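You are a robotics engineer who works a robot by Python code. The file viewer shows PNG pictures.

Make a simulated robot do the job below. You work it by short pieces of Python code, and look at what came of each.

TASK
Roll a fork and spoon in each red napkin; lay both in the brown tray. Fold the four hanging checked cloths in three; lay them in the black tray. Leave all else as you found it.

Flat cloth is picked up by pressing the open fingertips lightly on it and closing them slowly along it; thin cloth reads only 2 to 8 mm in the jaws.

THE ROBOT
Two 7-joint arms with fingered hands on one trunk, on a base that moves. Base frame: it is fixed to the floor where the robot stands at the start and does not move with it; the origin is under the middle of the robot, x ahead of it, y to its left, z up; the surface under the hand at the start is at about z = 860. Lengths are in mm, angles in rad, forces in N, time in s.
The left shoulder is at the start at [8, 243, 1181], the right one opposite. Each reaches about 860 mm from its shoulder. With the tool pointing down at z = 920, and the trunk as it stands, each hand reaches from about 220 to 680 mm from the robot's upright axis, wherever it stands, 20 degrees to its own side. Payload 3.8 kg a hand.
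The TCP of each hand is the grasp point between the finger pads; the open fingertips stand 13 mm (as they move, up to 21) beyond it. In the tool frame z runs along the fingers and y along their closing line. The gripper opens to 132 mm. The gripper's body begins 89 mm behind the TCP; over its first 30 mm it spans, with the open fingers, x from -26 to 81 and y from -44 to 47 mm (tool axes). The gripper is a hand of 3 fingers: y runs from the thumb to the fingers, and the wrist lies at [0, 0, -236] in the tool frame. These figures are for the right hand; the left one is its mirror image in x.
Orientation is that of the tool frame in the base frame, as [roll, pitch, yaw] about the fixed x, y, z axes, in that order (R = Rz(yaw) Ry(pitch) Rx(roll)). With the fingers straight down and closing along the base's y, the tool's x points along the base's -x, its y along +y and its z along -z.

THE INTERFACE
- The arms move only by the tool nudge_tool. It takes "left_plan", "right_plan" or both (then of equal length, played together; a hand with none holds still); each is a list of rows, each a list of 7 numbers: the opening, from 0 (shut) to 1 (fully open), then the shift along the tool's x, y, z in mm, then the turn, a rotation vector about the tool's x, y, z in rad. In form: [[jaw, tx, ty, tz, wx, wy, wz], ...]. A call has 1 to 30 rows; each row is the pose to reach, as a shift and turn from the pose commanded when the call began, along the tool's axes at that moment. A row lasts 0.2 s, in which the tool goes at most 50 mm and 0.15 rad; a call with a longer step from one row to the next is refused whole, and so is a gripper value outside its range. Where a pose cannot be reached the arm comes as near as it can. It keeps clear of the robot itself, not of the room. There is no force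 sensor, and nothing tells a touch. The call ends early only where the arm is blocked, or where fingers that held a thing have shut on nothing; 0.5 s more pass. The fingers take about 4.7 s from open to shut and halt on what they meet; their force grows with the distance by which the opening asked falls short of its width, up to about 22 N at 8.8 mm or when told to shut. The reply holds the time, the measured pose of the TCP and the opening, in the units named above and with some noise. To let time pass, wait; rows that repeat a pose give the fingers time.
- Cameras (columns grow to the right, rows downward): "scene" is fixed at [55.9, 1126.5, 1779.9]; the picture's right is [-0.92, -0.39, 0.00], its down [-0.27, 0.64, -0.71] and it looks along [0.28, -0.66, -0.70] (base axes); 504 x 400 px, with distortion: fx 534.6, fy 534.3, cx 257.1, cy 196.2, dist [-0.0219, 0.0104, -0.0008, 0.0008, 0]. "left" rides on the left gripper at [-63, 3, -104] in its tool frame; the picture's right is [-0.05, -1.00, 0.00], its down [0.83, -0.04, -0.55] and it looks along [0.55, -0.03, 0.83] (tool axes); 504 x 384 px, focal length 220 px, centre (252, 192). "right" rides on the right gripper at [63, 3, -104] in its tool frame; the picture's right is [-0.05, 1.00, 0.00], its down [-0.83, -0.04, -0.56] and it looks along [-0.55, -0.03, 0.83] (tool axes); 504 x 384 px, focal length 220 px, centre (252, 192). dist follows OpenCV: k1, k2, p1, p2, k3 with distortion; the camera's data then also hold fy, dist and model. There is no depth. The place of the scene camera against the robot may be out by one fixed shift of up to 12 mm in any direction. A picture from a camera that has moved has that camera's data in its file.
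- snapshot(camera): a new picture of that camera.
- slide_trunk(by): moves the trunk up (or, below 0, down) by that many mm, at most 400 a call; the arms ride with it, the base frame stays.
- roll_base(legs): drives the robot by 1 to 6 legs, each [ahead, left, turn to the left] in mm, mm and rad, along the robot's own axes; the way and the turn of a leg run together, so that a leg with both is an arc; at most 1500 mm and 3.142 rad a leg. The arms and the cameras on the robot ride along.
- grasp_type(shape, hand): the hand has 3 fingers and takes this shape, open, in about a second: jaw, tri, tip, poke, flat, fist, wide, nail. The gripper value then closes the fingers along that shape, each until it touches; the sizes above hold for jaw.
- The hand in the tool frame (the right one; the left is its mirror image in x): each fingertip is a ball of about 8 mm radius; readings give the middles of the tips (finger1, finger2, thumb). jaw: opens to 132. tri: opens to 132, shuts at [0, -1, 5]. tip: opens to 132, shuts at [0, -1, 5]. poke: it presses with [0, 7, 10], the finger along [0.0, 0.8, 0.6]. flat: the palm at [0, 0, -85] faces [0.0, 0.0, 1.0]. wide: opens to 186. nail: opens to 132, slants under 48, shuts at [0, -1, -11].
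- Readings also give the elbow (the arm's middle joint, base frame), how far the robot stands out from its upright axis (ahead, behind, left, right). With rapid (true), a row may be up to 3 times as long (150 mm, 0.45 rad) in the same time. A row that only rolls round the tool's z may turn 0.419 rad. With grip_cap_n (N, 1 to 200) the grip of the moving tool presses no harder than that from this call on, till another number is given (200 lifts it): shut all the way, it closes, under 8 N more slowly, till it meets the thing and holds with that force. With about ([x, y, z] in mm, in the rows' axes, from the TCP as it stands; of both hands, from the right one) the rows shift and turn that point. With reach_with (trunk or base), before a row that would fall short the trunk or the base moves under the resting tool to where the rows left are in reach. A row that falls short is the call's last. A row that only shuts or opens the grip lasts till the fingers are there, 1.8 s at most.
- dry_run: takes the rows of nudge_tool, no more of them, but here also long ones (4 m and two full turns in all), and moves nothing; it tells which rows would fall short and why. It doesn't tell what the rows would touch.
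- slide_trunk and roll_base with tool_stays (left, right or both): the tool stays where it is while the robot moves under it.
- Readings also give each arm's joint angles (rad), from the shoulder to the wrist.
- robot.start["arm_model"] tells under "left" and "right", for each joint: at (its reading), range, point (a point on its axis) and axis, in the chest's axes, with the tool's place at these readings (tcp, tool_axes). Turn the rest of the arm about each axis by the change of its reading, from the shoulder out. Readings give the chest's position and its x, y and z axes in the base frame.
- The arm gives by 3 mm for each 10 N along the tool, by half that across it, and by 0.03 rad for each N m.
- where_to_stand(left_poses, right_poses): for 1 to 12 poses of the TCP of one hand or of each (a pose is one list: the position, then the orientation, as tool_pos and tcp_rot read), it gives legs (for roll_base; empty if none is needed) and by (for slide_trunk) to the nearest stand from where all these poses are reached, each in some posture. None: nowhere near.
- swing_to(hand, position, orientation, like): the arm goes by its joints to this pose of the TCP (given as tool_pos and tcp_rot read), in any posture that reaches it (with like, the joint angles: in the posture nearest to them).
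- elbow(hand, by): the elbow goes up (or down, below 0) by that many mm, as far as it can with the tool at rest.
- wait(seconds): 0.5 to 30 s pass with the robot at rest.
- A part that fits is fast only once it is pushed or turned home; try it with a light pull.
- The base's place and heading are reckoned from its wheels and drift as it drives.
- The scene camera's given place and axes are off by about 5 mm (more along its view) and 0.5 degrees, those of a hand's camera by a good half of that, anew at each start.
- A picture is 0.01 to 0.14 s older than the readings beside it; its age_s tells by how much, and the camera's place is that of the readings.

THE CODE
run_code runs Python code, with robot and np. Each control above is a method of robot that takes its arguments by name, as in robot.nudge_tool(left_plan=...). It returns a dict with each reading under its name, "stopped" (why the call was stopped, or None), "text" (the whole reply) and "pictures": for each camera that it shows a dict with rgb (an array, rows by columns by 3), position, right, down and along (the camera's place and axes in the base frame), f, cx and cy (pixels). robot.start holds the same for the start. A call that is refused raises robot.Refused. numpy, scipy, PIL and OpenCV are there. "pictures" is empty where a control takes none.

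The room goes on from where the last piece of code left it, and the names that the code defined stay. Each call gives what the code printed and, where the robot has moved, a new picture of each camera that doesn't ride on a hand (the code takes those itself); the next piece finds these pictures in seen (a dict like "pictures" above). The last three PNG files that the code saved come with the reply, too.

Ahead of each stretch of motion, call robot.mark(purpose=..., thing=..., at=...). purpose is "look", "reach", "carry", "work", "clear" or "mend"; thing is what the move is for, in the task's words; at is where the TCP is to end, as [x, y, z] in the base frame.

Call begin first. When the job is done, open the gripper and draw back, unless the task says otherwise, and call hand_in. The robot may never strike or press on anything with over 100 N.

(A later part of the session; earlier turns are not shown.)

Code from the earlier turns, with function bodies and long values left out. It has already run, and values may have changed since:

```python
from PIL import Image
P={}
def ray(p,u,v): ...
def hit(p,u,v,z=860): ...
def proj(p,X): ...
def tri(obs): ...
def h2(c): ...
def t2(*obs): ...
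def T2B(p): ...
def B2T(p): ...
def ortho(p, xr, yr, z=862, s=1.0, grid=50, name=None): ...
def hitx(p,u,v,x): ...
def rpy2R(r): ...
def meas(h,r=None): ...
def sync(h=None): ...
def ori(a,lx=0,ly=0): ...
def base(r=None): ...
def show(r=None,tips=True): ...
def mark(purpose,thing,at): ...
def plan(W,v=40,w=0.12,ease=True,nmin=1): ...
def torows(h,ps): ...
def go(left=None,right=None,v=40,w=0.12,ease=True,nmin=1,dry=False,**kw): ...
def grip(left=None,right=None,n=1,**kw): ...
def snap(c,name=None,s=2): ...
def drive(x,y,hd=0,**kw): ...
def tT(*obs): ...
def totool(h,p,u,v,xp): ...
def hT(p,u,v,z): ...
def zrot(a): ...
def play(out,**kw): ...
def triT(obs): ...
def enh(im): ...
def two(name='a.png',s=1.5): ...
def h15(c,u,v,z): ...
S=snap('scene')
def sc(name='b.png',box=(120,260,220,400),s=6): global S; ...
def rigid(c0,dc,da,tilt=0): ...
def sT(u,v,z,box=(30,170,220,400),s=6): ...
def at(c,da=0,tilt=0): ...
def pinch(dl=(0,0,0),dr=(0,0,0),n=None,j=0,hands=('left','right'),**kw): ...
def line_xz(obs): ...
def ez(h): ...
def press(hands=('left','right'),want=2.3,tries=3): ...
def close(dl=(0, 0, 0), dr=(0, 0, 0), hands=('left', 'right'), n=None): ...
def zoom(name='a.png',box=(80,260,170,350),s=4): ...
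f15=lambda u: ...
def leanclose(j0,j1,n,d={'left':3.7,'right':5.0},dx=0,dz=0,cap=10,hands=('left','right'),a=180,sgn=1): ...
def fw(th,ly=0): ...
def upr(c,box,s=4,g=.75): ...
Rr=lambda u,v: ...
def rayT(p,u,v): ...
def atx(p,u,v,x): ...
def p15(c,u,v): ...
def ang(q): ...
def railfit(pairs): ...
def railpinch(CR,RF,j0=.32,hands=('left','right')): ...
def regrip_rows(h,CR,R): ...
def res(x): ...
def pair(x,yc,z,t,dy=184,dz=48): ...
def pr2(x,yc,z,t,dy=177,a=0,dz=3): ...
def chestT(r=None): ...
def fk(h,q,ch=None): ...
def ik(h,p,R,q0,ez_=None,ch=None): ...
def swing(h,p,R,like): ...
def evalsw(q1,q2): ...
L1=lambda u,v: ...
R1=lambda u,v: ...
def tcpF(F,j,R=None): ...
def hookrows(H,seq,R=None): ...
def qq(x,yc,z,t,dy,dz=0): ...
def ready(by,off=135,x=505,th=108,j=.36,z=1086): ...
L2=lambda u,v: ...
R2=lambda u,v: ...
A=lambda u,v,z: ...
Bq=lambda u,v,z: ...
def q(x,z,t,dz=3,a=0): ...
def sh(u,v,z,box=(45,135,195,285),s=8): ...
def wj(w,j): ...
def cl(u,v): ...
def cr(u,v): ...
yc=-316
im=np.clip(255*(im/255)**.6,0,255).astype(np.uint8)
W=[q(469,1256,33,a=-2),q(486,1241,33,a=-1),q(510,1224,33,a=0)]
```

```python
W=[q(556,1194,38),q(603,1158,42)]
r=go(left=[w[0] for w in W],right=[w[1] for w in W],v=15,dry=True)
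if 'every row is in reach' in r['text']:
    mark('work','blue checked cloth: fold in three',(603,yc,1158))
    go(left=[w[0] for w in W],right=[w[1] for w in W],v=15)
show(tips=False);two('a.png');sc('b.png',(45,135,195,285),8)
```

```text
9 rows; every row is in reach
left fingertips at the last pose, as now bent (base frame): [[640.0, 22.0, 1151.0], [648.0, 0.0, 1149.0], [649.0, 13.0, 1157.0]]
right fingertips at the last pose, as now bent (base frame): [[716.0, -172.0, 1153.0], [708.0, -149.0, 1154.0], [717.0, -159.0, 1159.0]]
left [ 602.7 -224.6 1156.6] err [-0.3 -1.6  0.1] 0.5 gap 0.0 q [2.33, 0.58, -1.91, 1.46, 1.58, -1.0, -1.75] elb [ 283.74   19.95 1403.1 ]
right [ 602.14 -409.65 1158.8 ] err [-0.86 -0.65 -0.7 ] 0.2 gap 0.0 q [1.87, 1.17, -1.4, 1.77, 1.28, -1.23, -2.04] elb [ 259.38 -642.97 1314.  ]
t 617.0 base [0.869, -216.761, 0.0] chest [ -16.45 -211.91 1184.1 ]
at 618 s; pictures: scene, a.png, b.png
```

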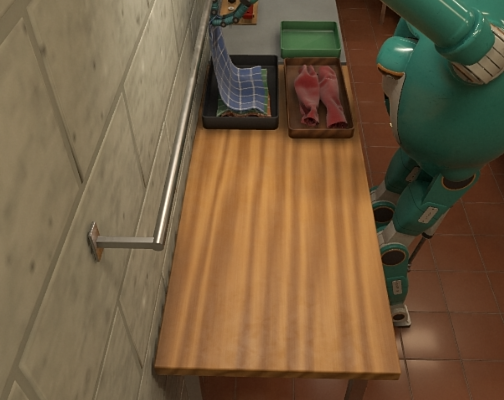

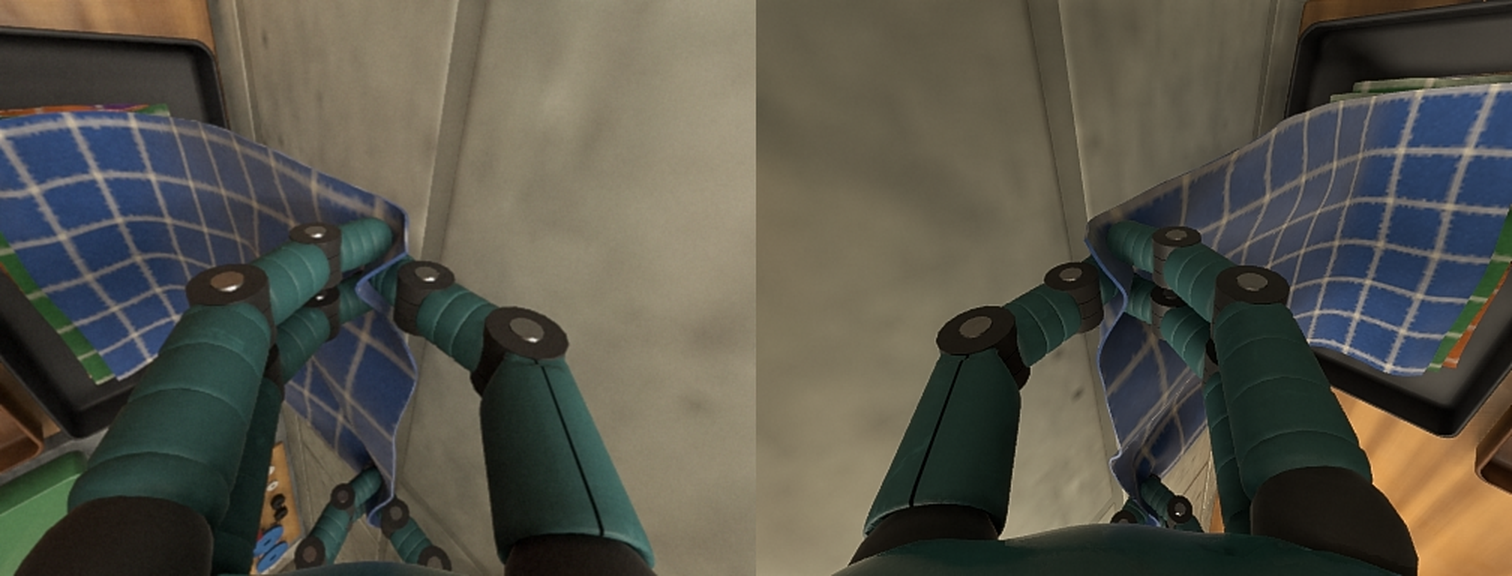

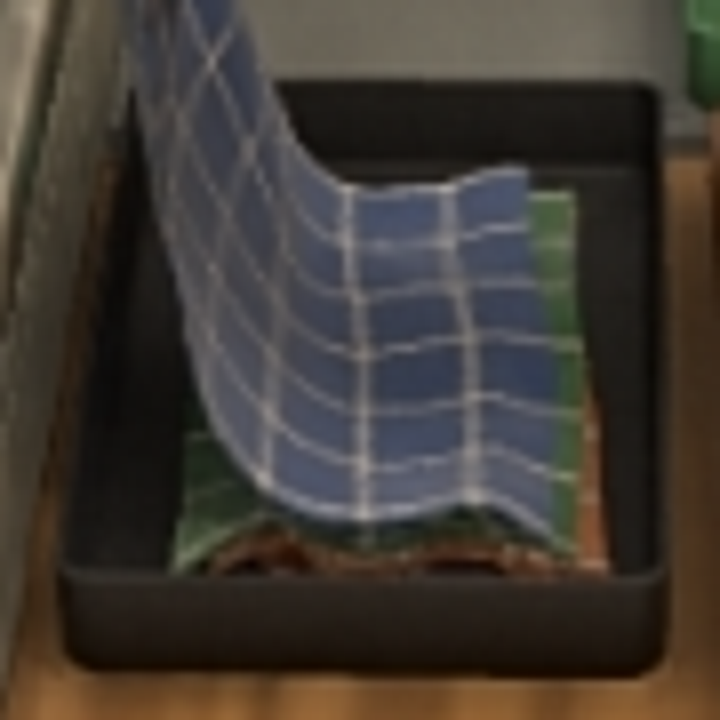

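```python
W=[q(583,1151,39),q(553,1126,34),q(520,1087,27)]
go(left=[w[0] for w in W],right=[w[1] for w in W],v=15)
show(tips=False);two('a.png');sc('b.png',(45,135,195,285),8)
```

```text
left [ 520.55 -224.84 1085.6 ] err [ 0.55 -1.84  0.1 ] 0.4 gap 0.0 q [2.29, 0.61, -1.88, 1.64, 1.73, -1.05, -1.71] elb [ 290.66   31.3  1394.3 ]
right [ 518.94 -408.73 1087.2 ] err [-1.06  0.27 -1.3 ] 0.2 gap 0.0 q [1.83, 1.23, -1.42, 1.95, 1.46, -1.31, -1.98] elb [ 249.52 -659.62 1305.1 ]
t 619.8 base [0.869, -216.761, 0.0] chest [ -15.   -212.04 1183.3 ]
at 620 s; pictures: scene, a.png, b.png
```

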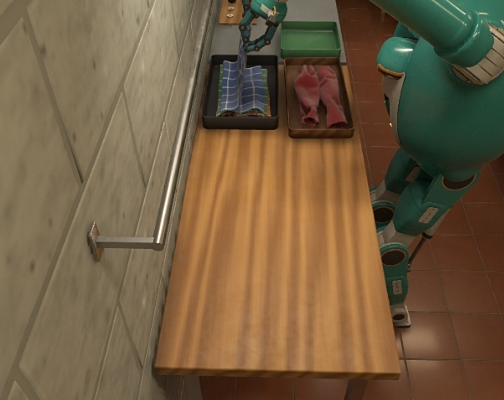

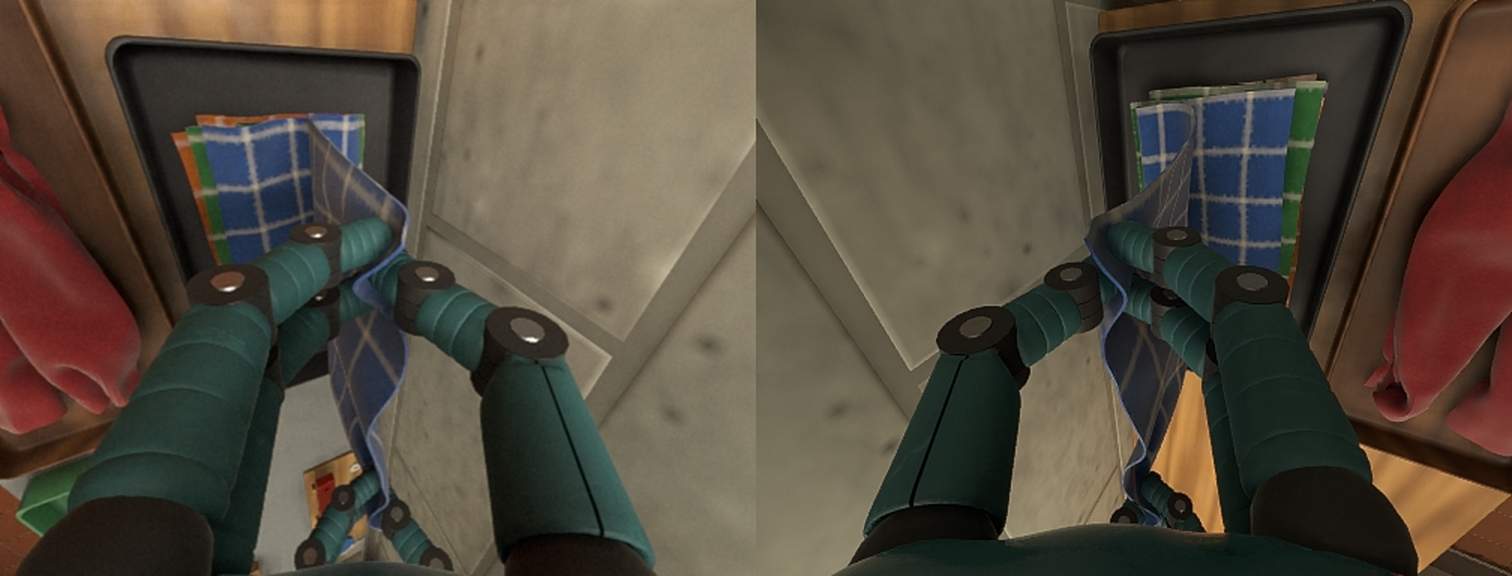

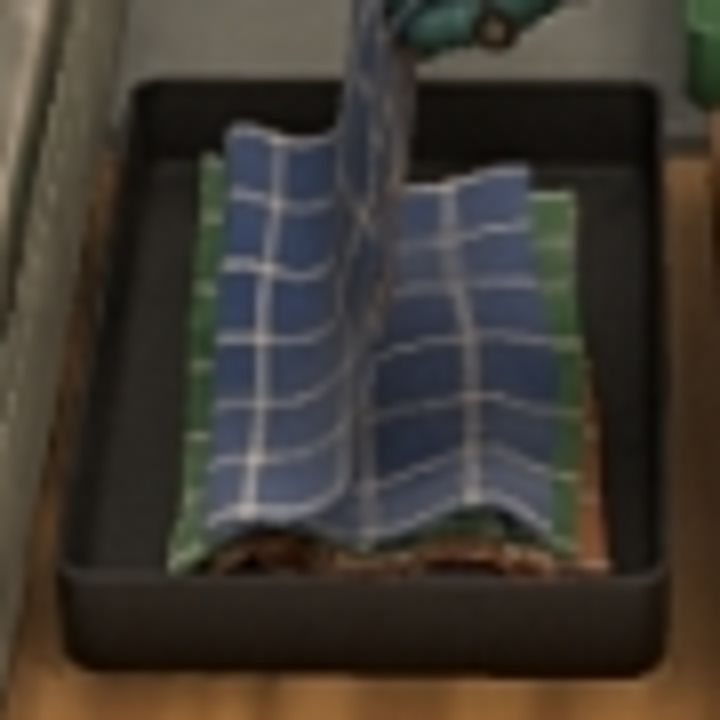

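```python
W=[q(486,1050,22),q(447,1003,17)]
go(left=[w[0] for w in W],right=[w[1] for w in W],v=15)
show(tips=False);two('a.png');sc('b.png',(45,135,195,285),8)
```

```text
left [ 446.28 -223.87 1001.4 ] err [-0.72 -0.87 -0.1 ] 0.5 gap 0.0 q [2.2, 0.59, -1.89, 1.81, 1.72, -0.99, -1.56] elb [ 305.26   30.74 1368.9 ]
right [ 445.61 -409.21 1004.1 ] err [-1.39 -0.21 -0.4 ] 0.2 gap 0.0 q [1.73, 1.25, -1.5, 2.13, 1.47, -1.28, -1.86] elb [ 245.88 -671.94 1283.  ]
t 622.8 base [0.869, -216.761, 0.0] chest [ -16.27 -211.98 1184.1 ]
at 623 s; pictures: scene, a.png, b.png
```

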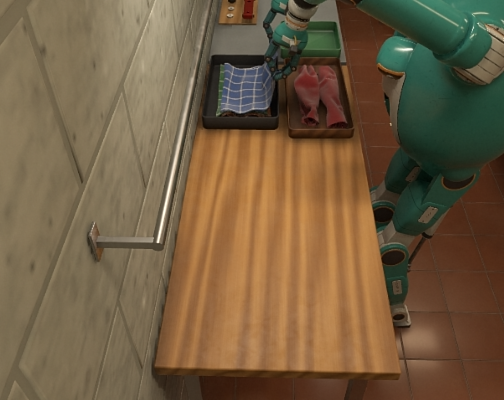

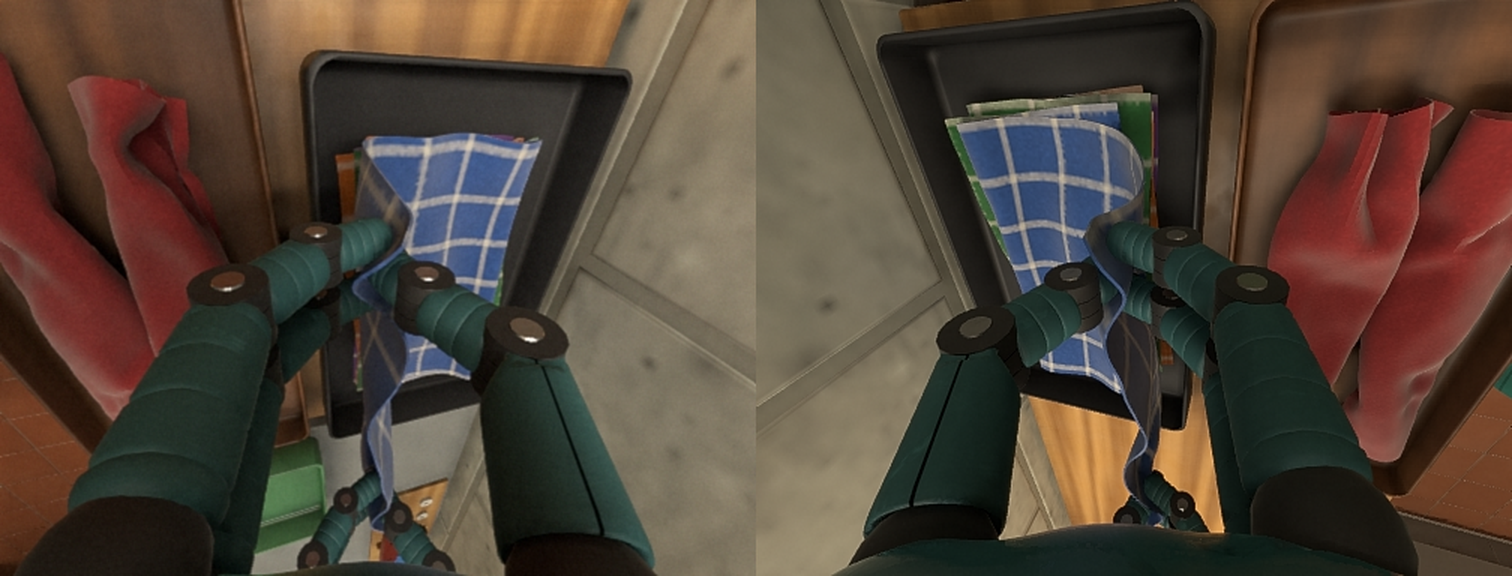

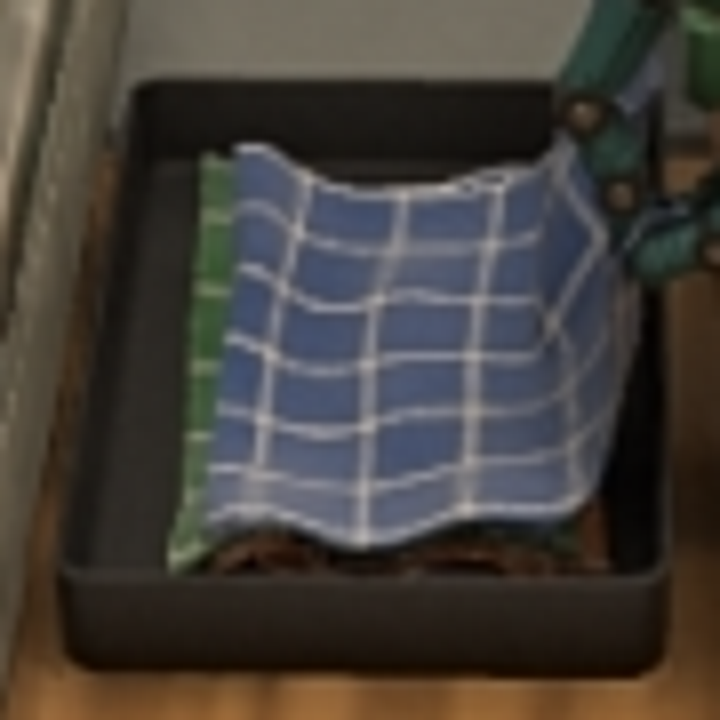

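```python
W=[q(462,1004,16),q(496,986,16),q(538,958,17)]
go(left=[w[0] for w in W],right=[w[1] for w in W],v=13)
show(tips=False);two('a.png');sc('b.png',(45,135,195,285),8)
```

```text
left [ 537.45 -225.02  957.2 ] err [-0.55 -2.02  0.7 ] 0.3 gap 0.0 q [2.03, 0.47, -1.91, 1.42, 1.76, -0.98, -1.84] elb [ 331.96   10.61 1307.9 ]
right [ 535.9  -409.04  959.  ] err [-2.1  -0.04 -0.5 ] 0.1 gap 0.0 q [1.64, 1.07, -1.52, 1.76, 1.43, -1.19, -2.06] elb [ 283.82 -637.62 1247.9 ]
t 625.6 base [0.869, -216.761, 0.0] chest [ -16.49 -212.   1184.3 ]
at 626 s; pictures: scene, a.png, b.png
```

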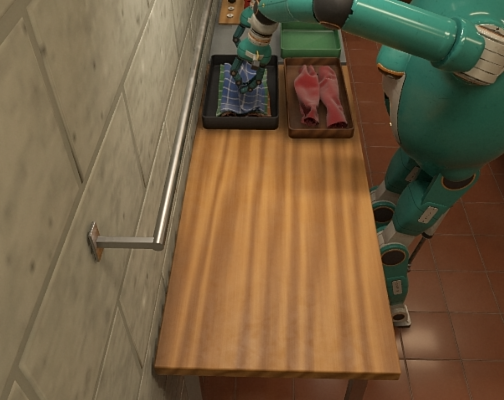

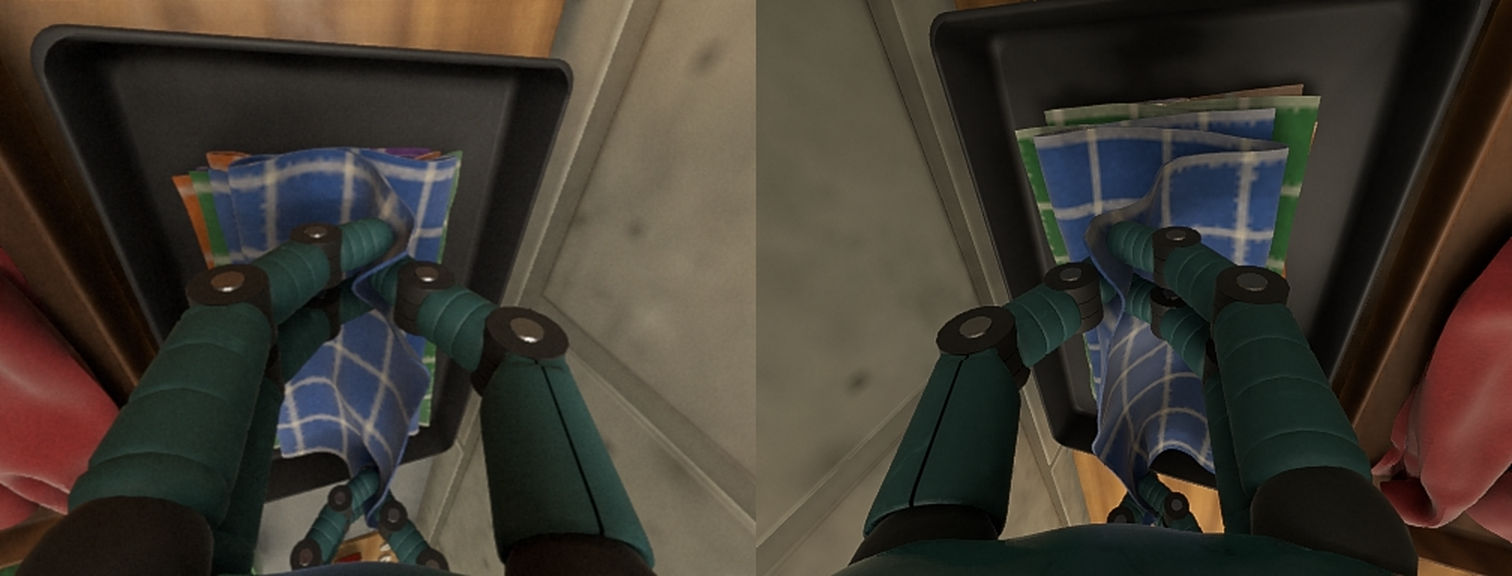

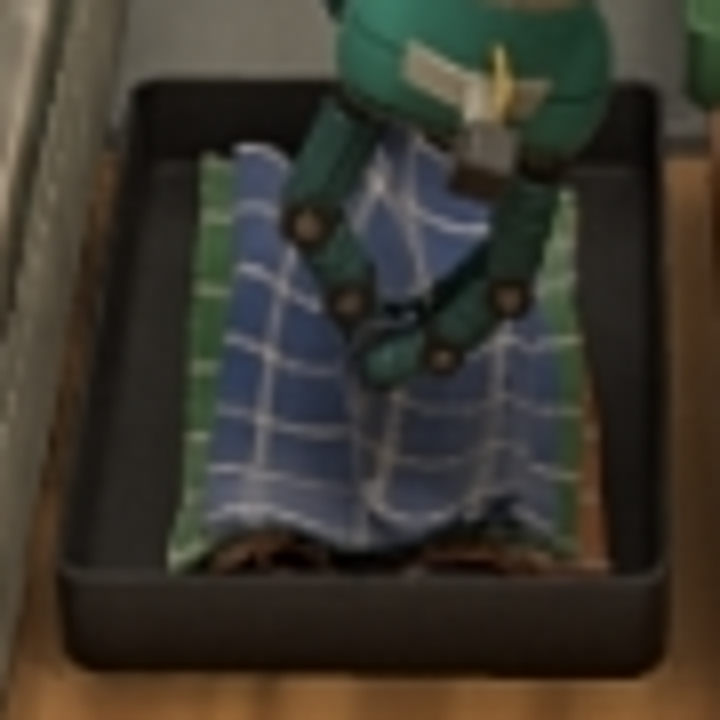

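```python
W=[q(565,937,19),wj(q(575,934,20),.05),wj(q(592,933,22),.11),wj(q(610,936,24),.14),wj(q(616,960,27),.14),wj(q(585,1020,30),.14)]
r=go(left=[w[0] for w in W],right=[w[1] for w in W],v=10,dry=True)
if 'every row is in reach' in r['text']:
    mark('clear','blue checked cloth',(585,yc,1020))
    go(left=[w[0] for w in W],right=[w[1] for w in W],v=10)
show(tips=False);two('a.png');sc('b.png',(45,135,195,285),8)
```

```text
19 rows; every row is in reach
left fingertips at the last pose, as now bent (base frame): [[622.0, 15.0, 1013.0], [630.0, -8.0, 1011.0], [632.0, 6.0, 1018.0]]
right fingertips at the last pose, as now bent (base frame): [[697.0, -179.0, 1015.0], [689.0, -156.0, 1015.0], [699.0, -165.0, 1020.0]]
left [ 584.84 -225.22 1019.1 ] err [-0.16 -2.22  0.6 ] 0.5 gap 18.5 q [2.13, 0.5, -1.95, 1.44, 1.61, -0.93, -1.74] elb [ 319.4     8.98 1340.9 ]
right [ 582.92 -409.1  1020.5 ] err [-2.08 -0.1  -1.  ] 0.4 gap 18.2 q [1.7, 1.1, -1.49, 1.76, 1.29, -1.16, -2.01] elb [ 280.28 -639.24 1267.  ]
t 629.9 base [0.869, -216.761, 0.0] chest [ -15.86 -212.03 1183.9 ]
at 630 s; pictures: scene, a.png, b.png
```

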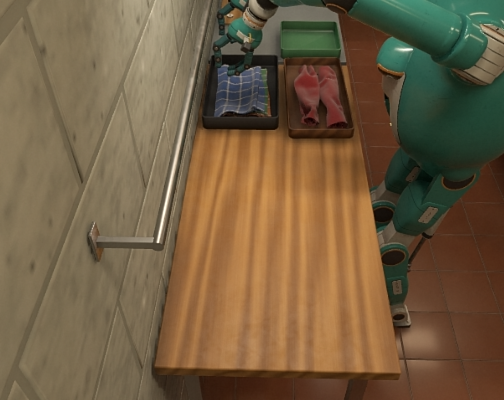

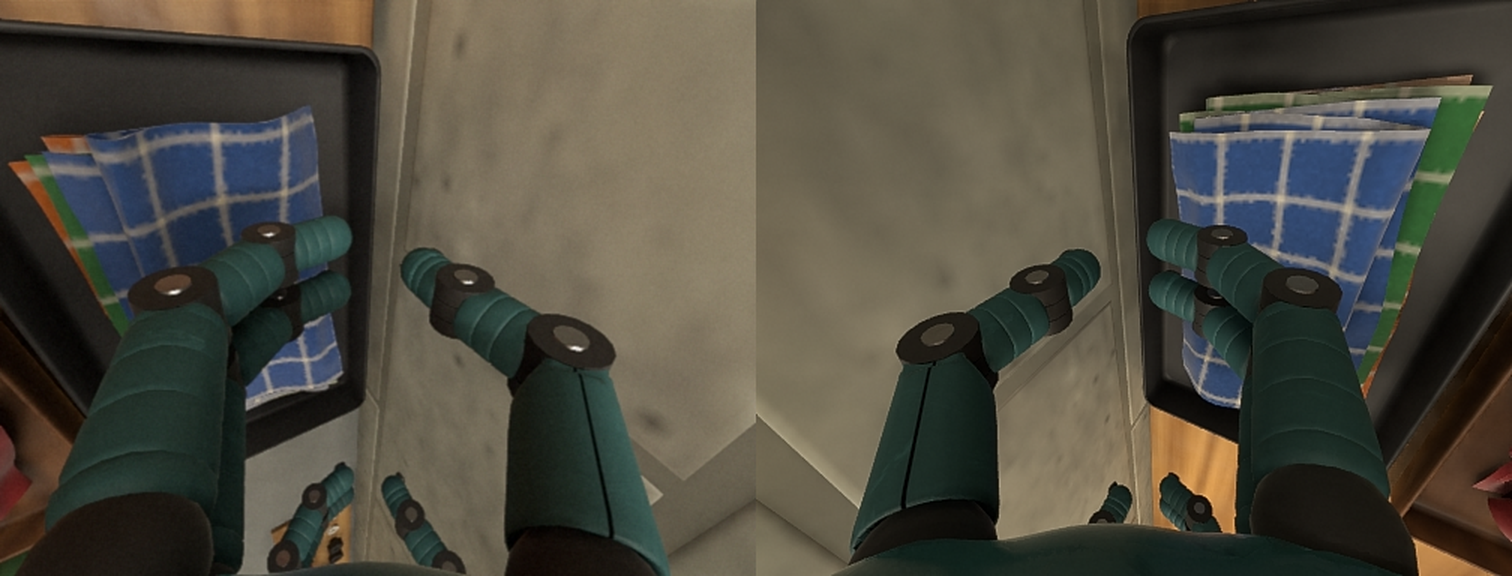

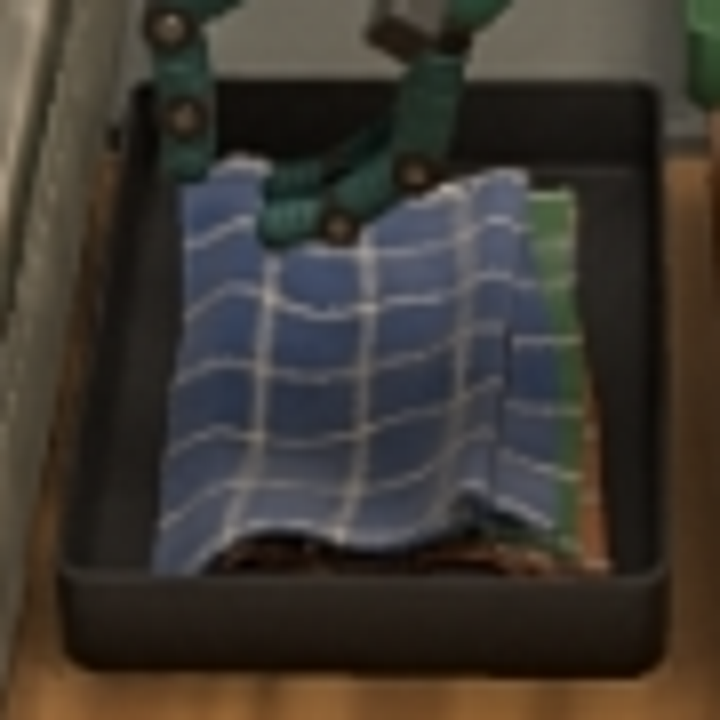

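```python
W=[wj(q(500,1085,22),.6),wj(q(395,1130,8),1.0)]
r=go(left=[w[0] for w in W],right=[w[1] for w in W],v=22,dry=True)
if 'every row is in reach' in r['text']:
    mark('clear','checked cloths and trays',(395,yc,1130))
    go(left=[w[0] for w in W],right=[w[1] for w in W],v=22)
show(tips=False);two('a.png');sc('b.png',(40,145,190,365),7)
```

```text
12 rows; every row is in reach
left fingertips at the last pose, as now bent (base frame): [[430.0, -59.0, 1122.0], [438.0, -81.0, 1122.0], [466.0, -57.0, 1127.0]]
right fingertips at the last pose, as now bent (base frame): [[505.0, -254.0, 1124.0], [496.0, -231.0, 1124.0], [533.0, -230.0, 1130.0]]
left [ 394.43 -222.99 1128.9 ] err [-0.57  0.01  0.4 ] 0.6 gap 131.9 q [2.36, 0.72, -1.72, 1.75, 2.13, -1.27, -1.79] elb [ 266.86   56.63 1421.  ]
right [ 393.93 -408.71 1131.3 ] err [-1.07  0.29 -0.2 ] 0.2 gap 131.8 q [1.97, 1.32, -1.36, 2.05, 1.92, -1.56, -1.98] elb [ 219.06 -671.31 1337.  ]
t 633.3 base [0.869, -216.761, 0.0] chest [ -15.54 -212.05 1183.6 ]
at 633 s; pictures: scene, a.png, b.png
```

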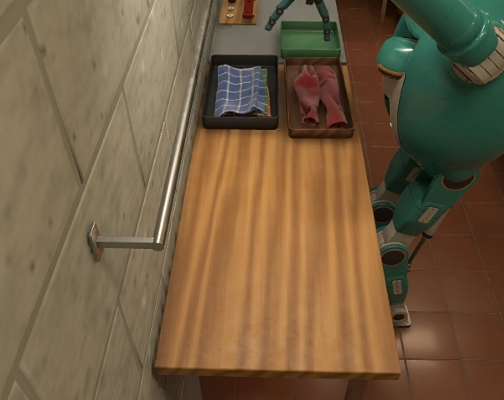

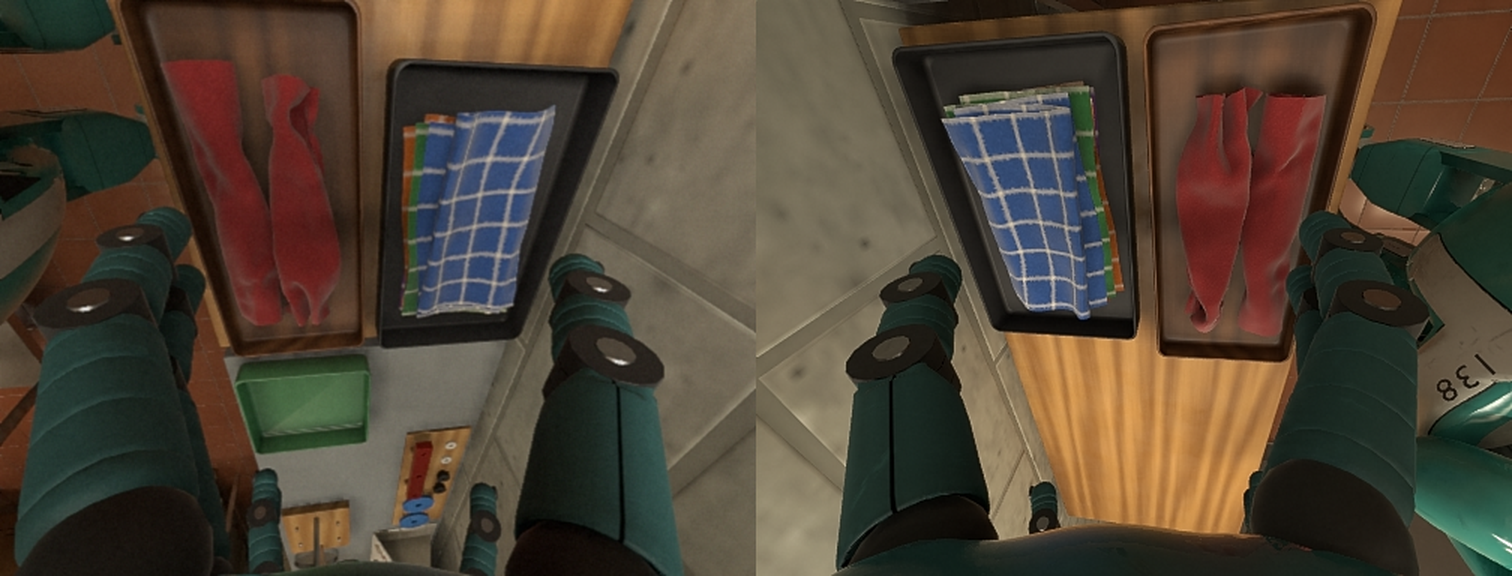

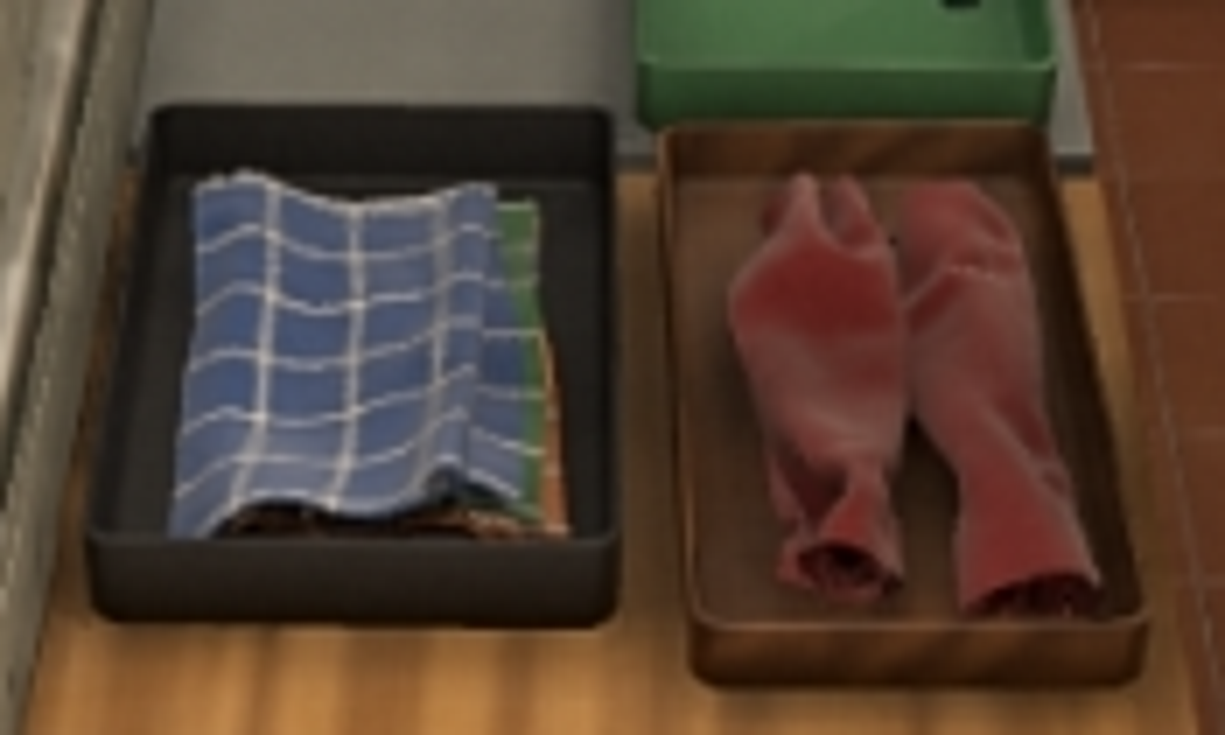

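```python
s0=robot.start['pictures']['scene']['rgb'];s1=snap('scene')['rgb']
Image.fromarray(np.hstack([s0[:,100:420],s1[:,100:420]])).resize((1600,1000),Image.LANCZOS).save('c.png')
```

```text
at 633 s; pictures: c.png
```

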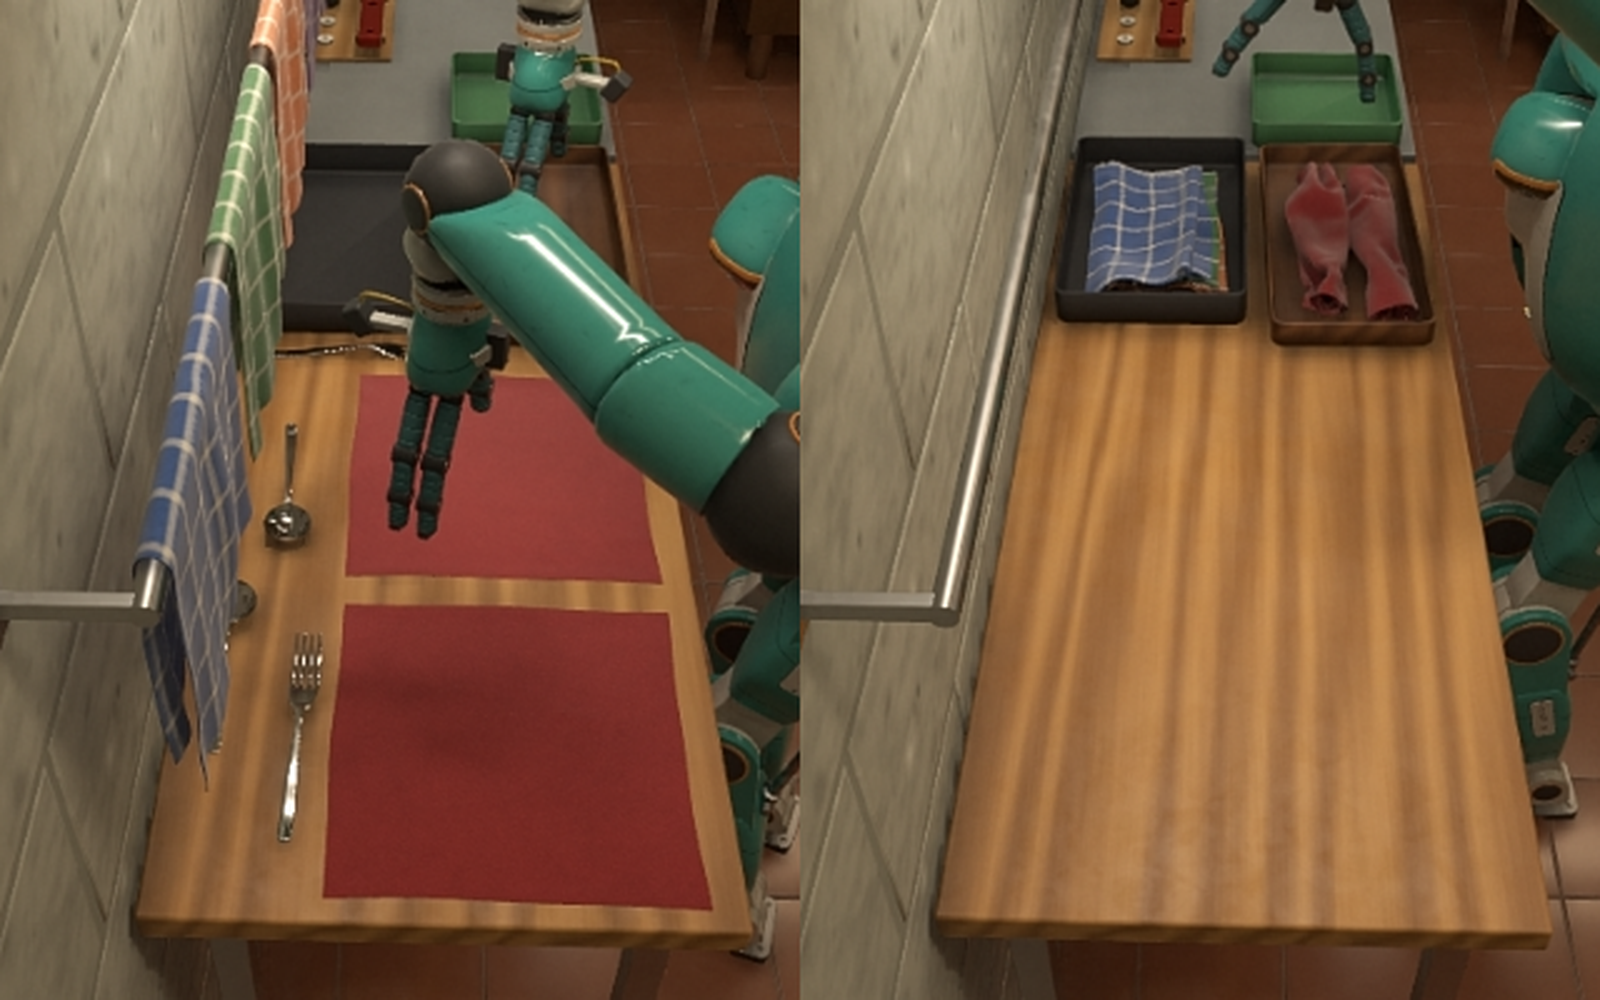

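Request:
hand_in()

```text
Handed in.
```

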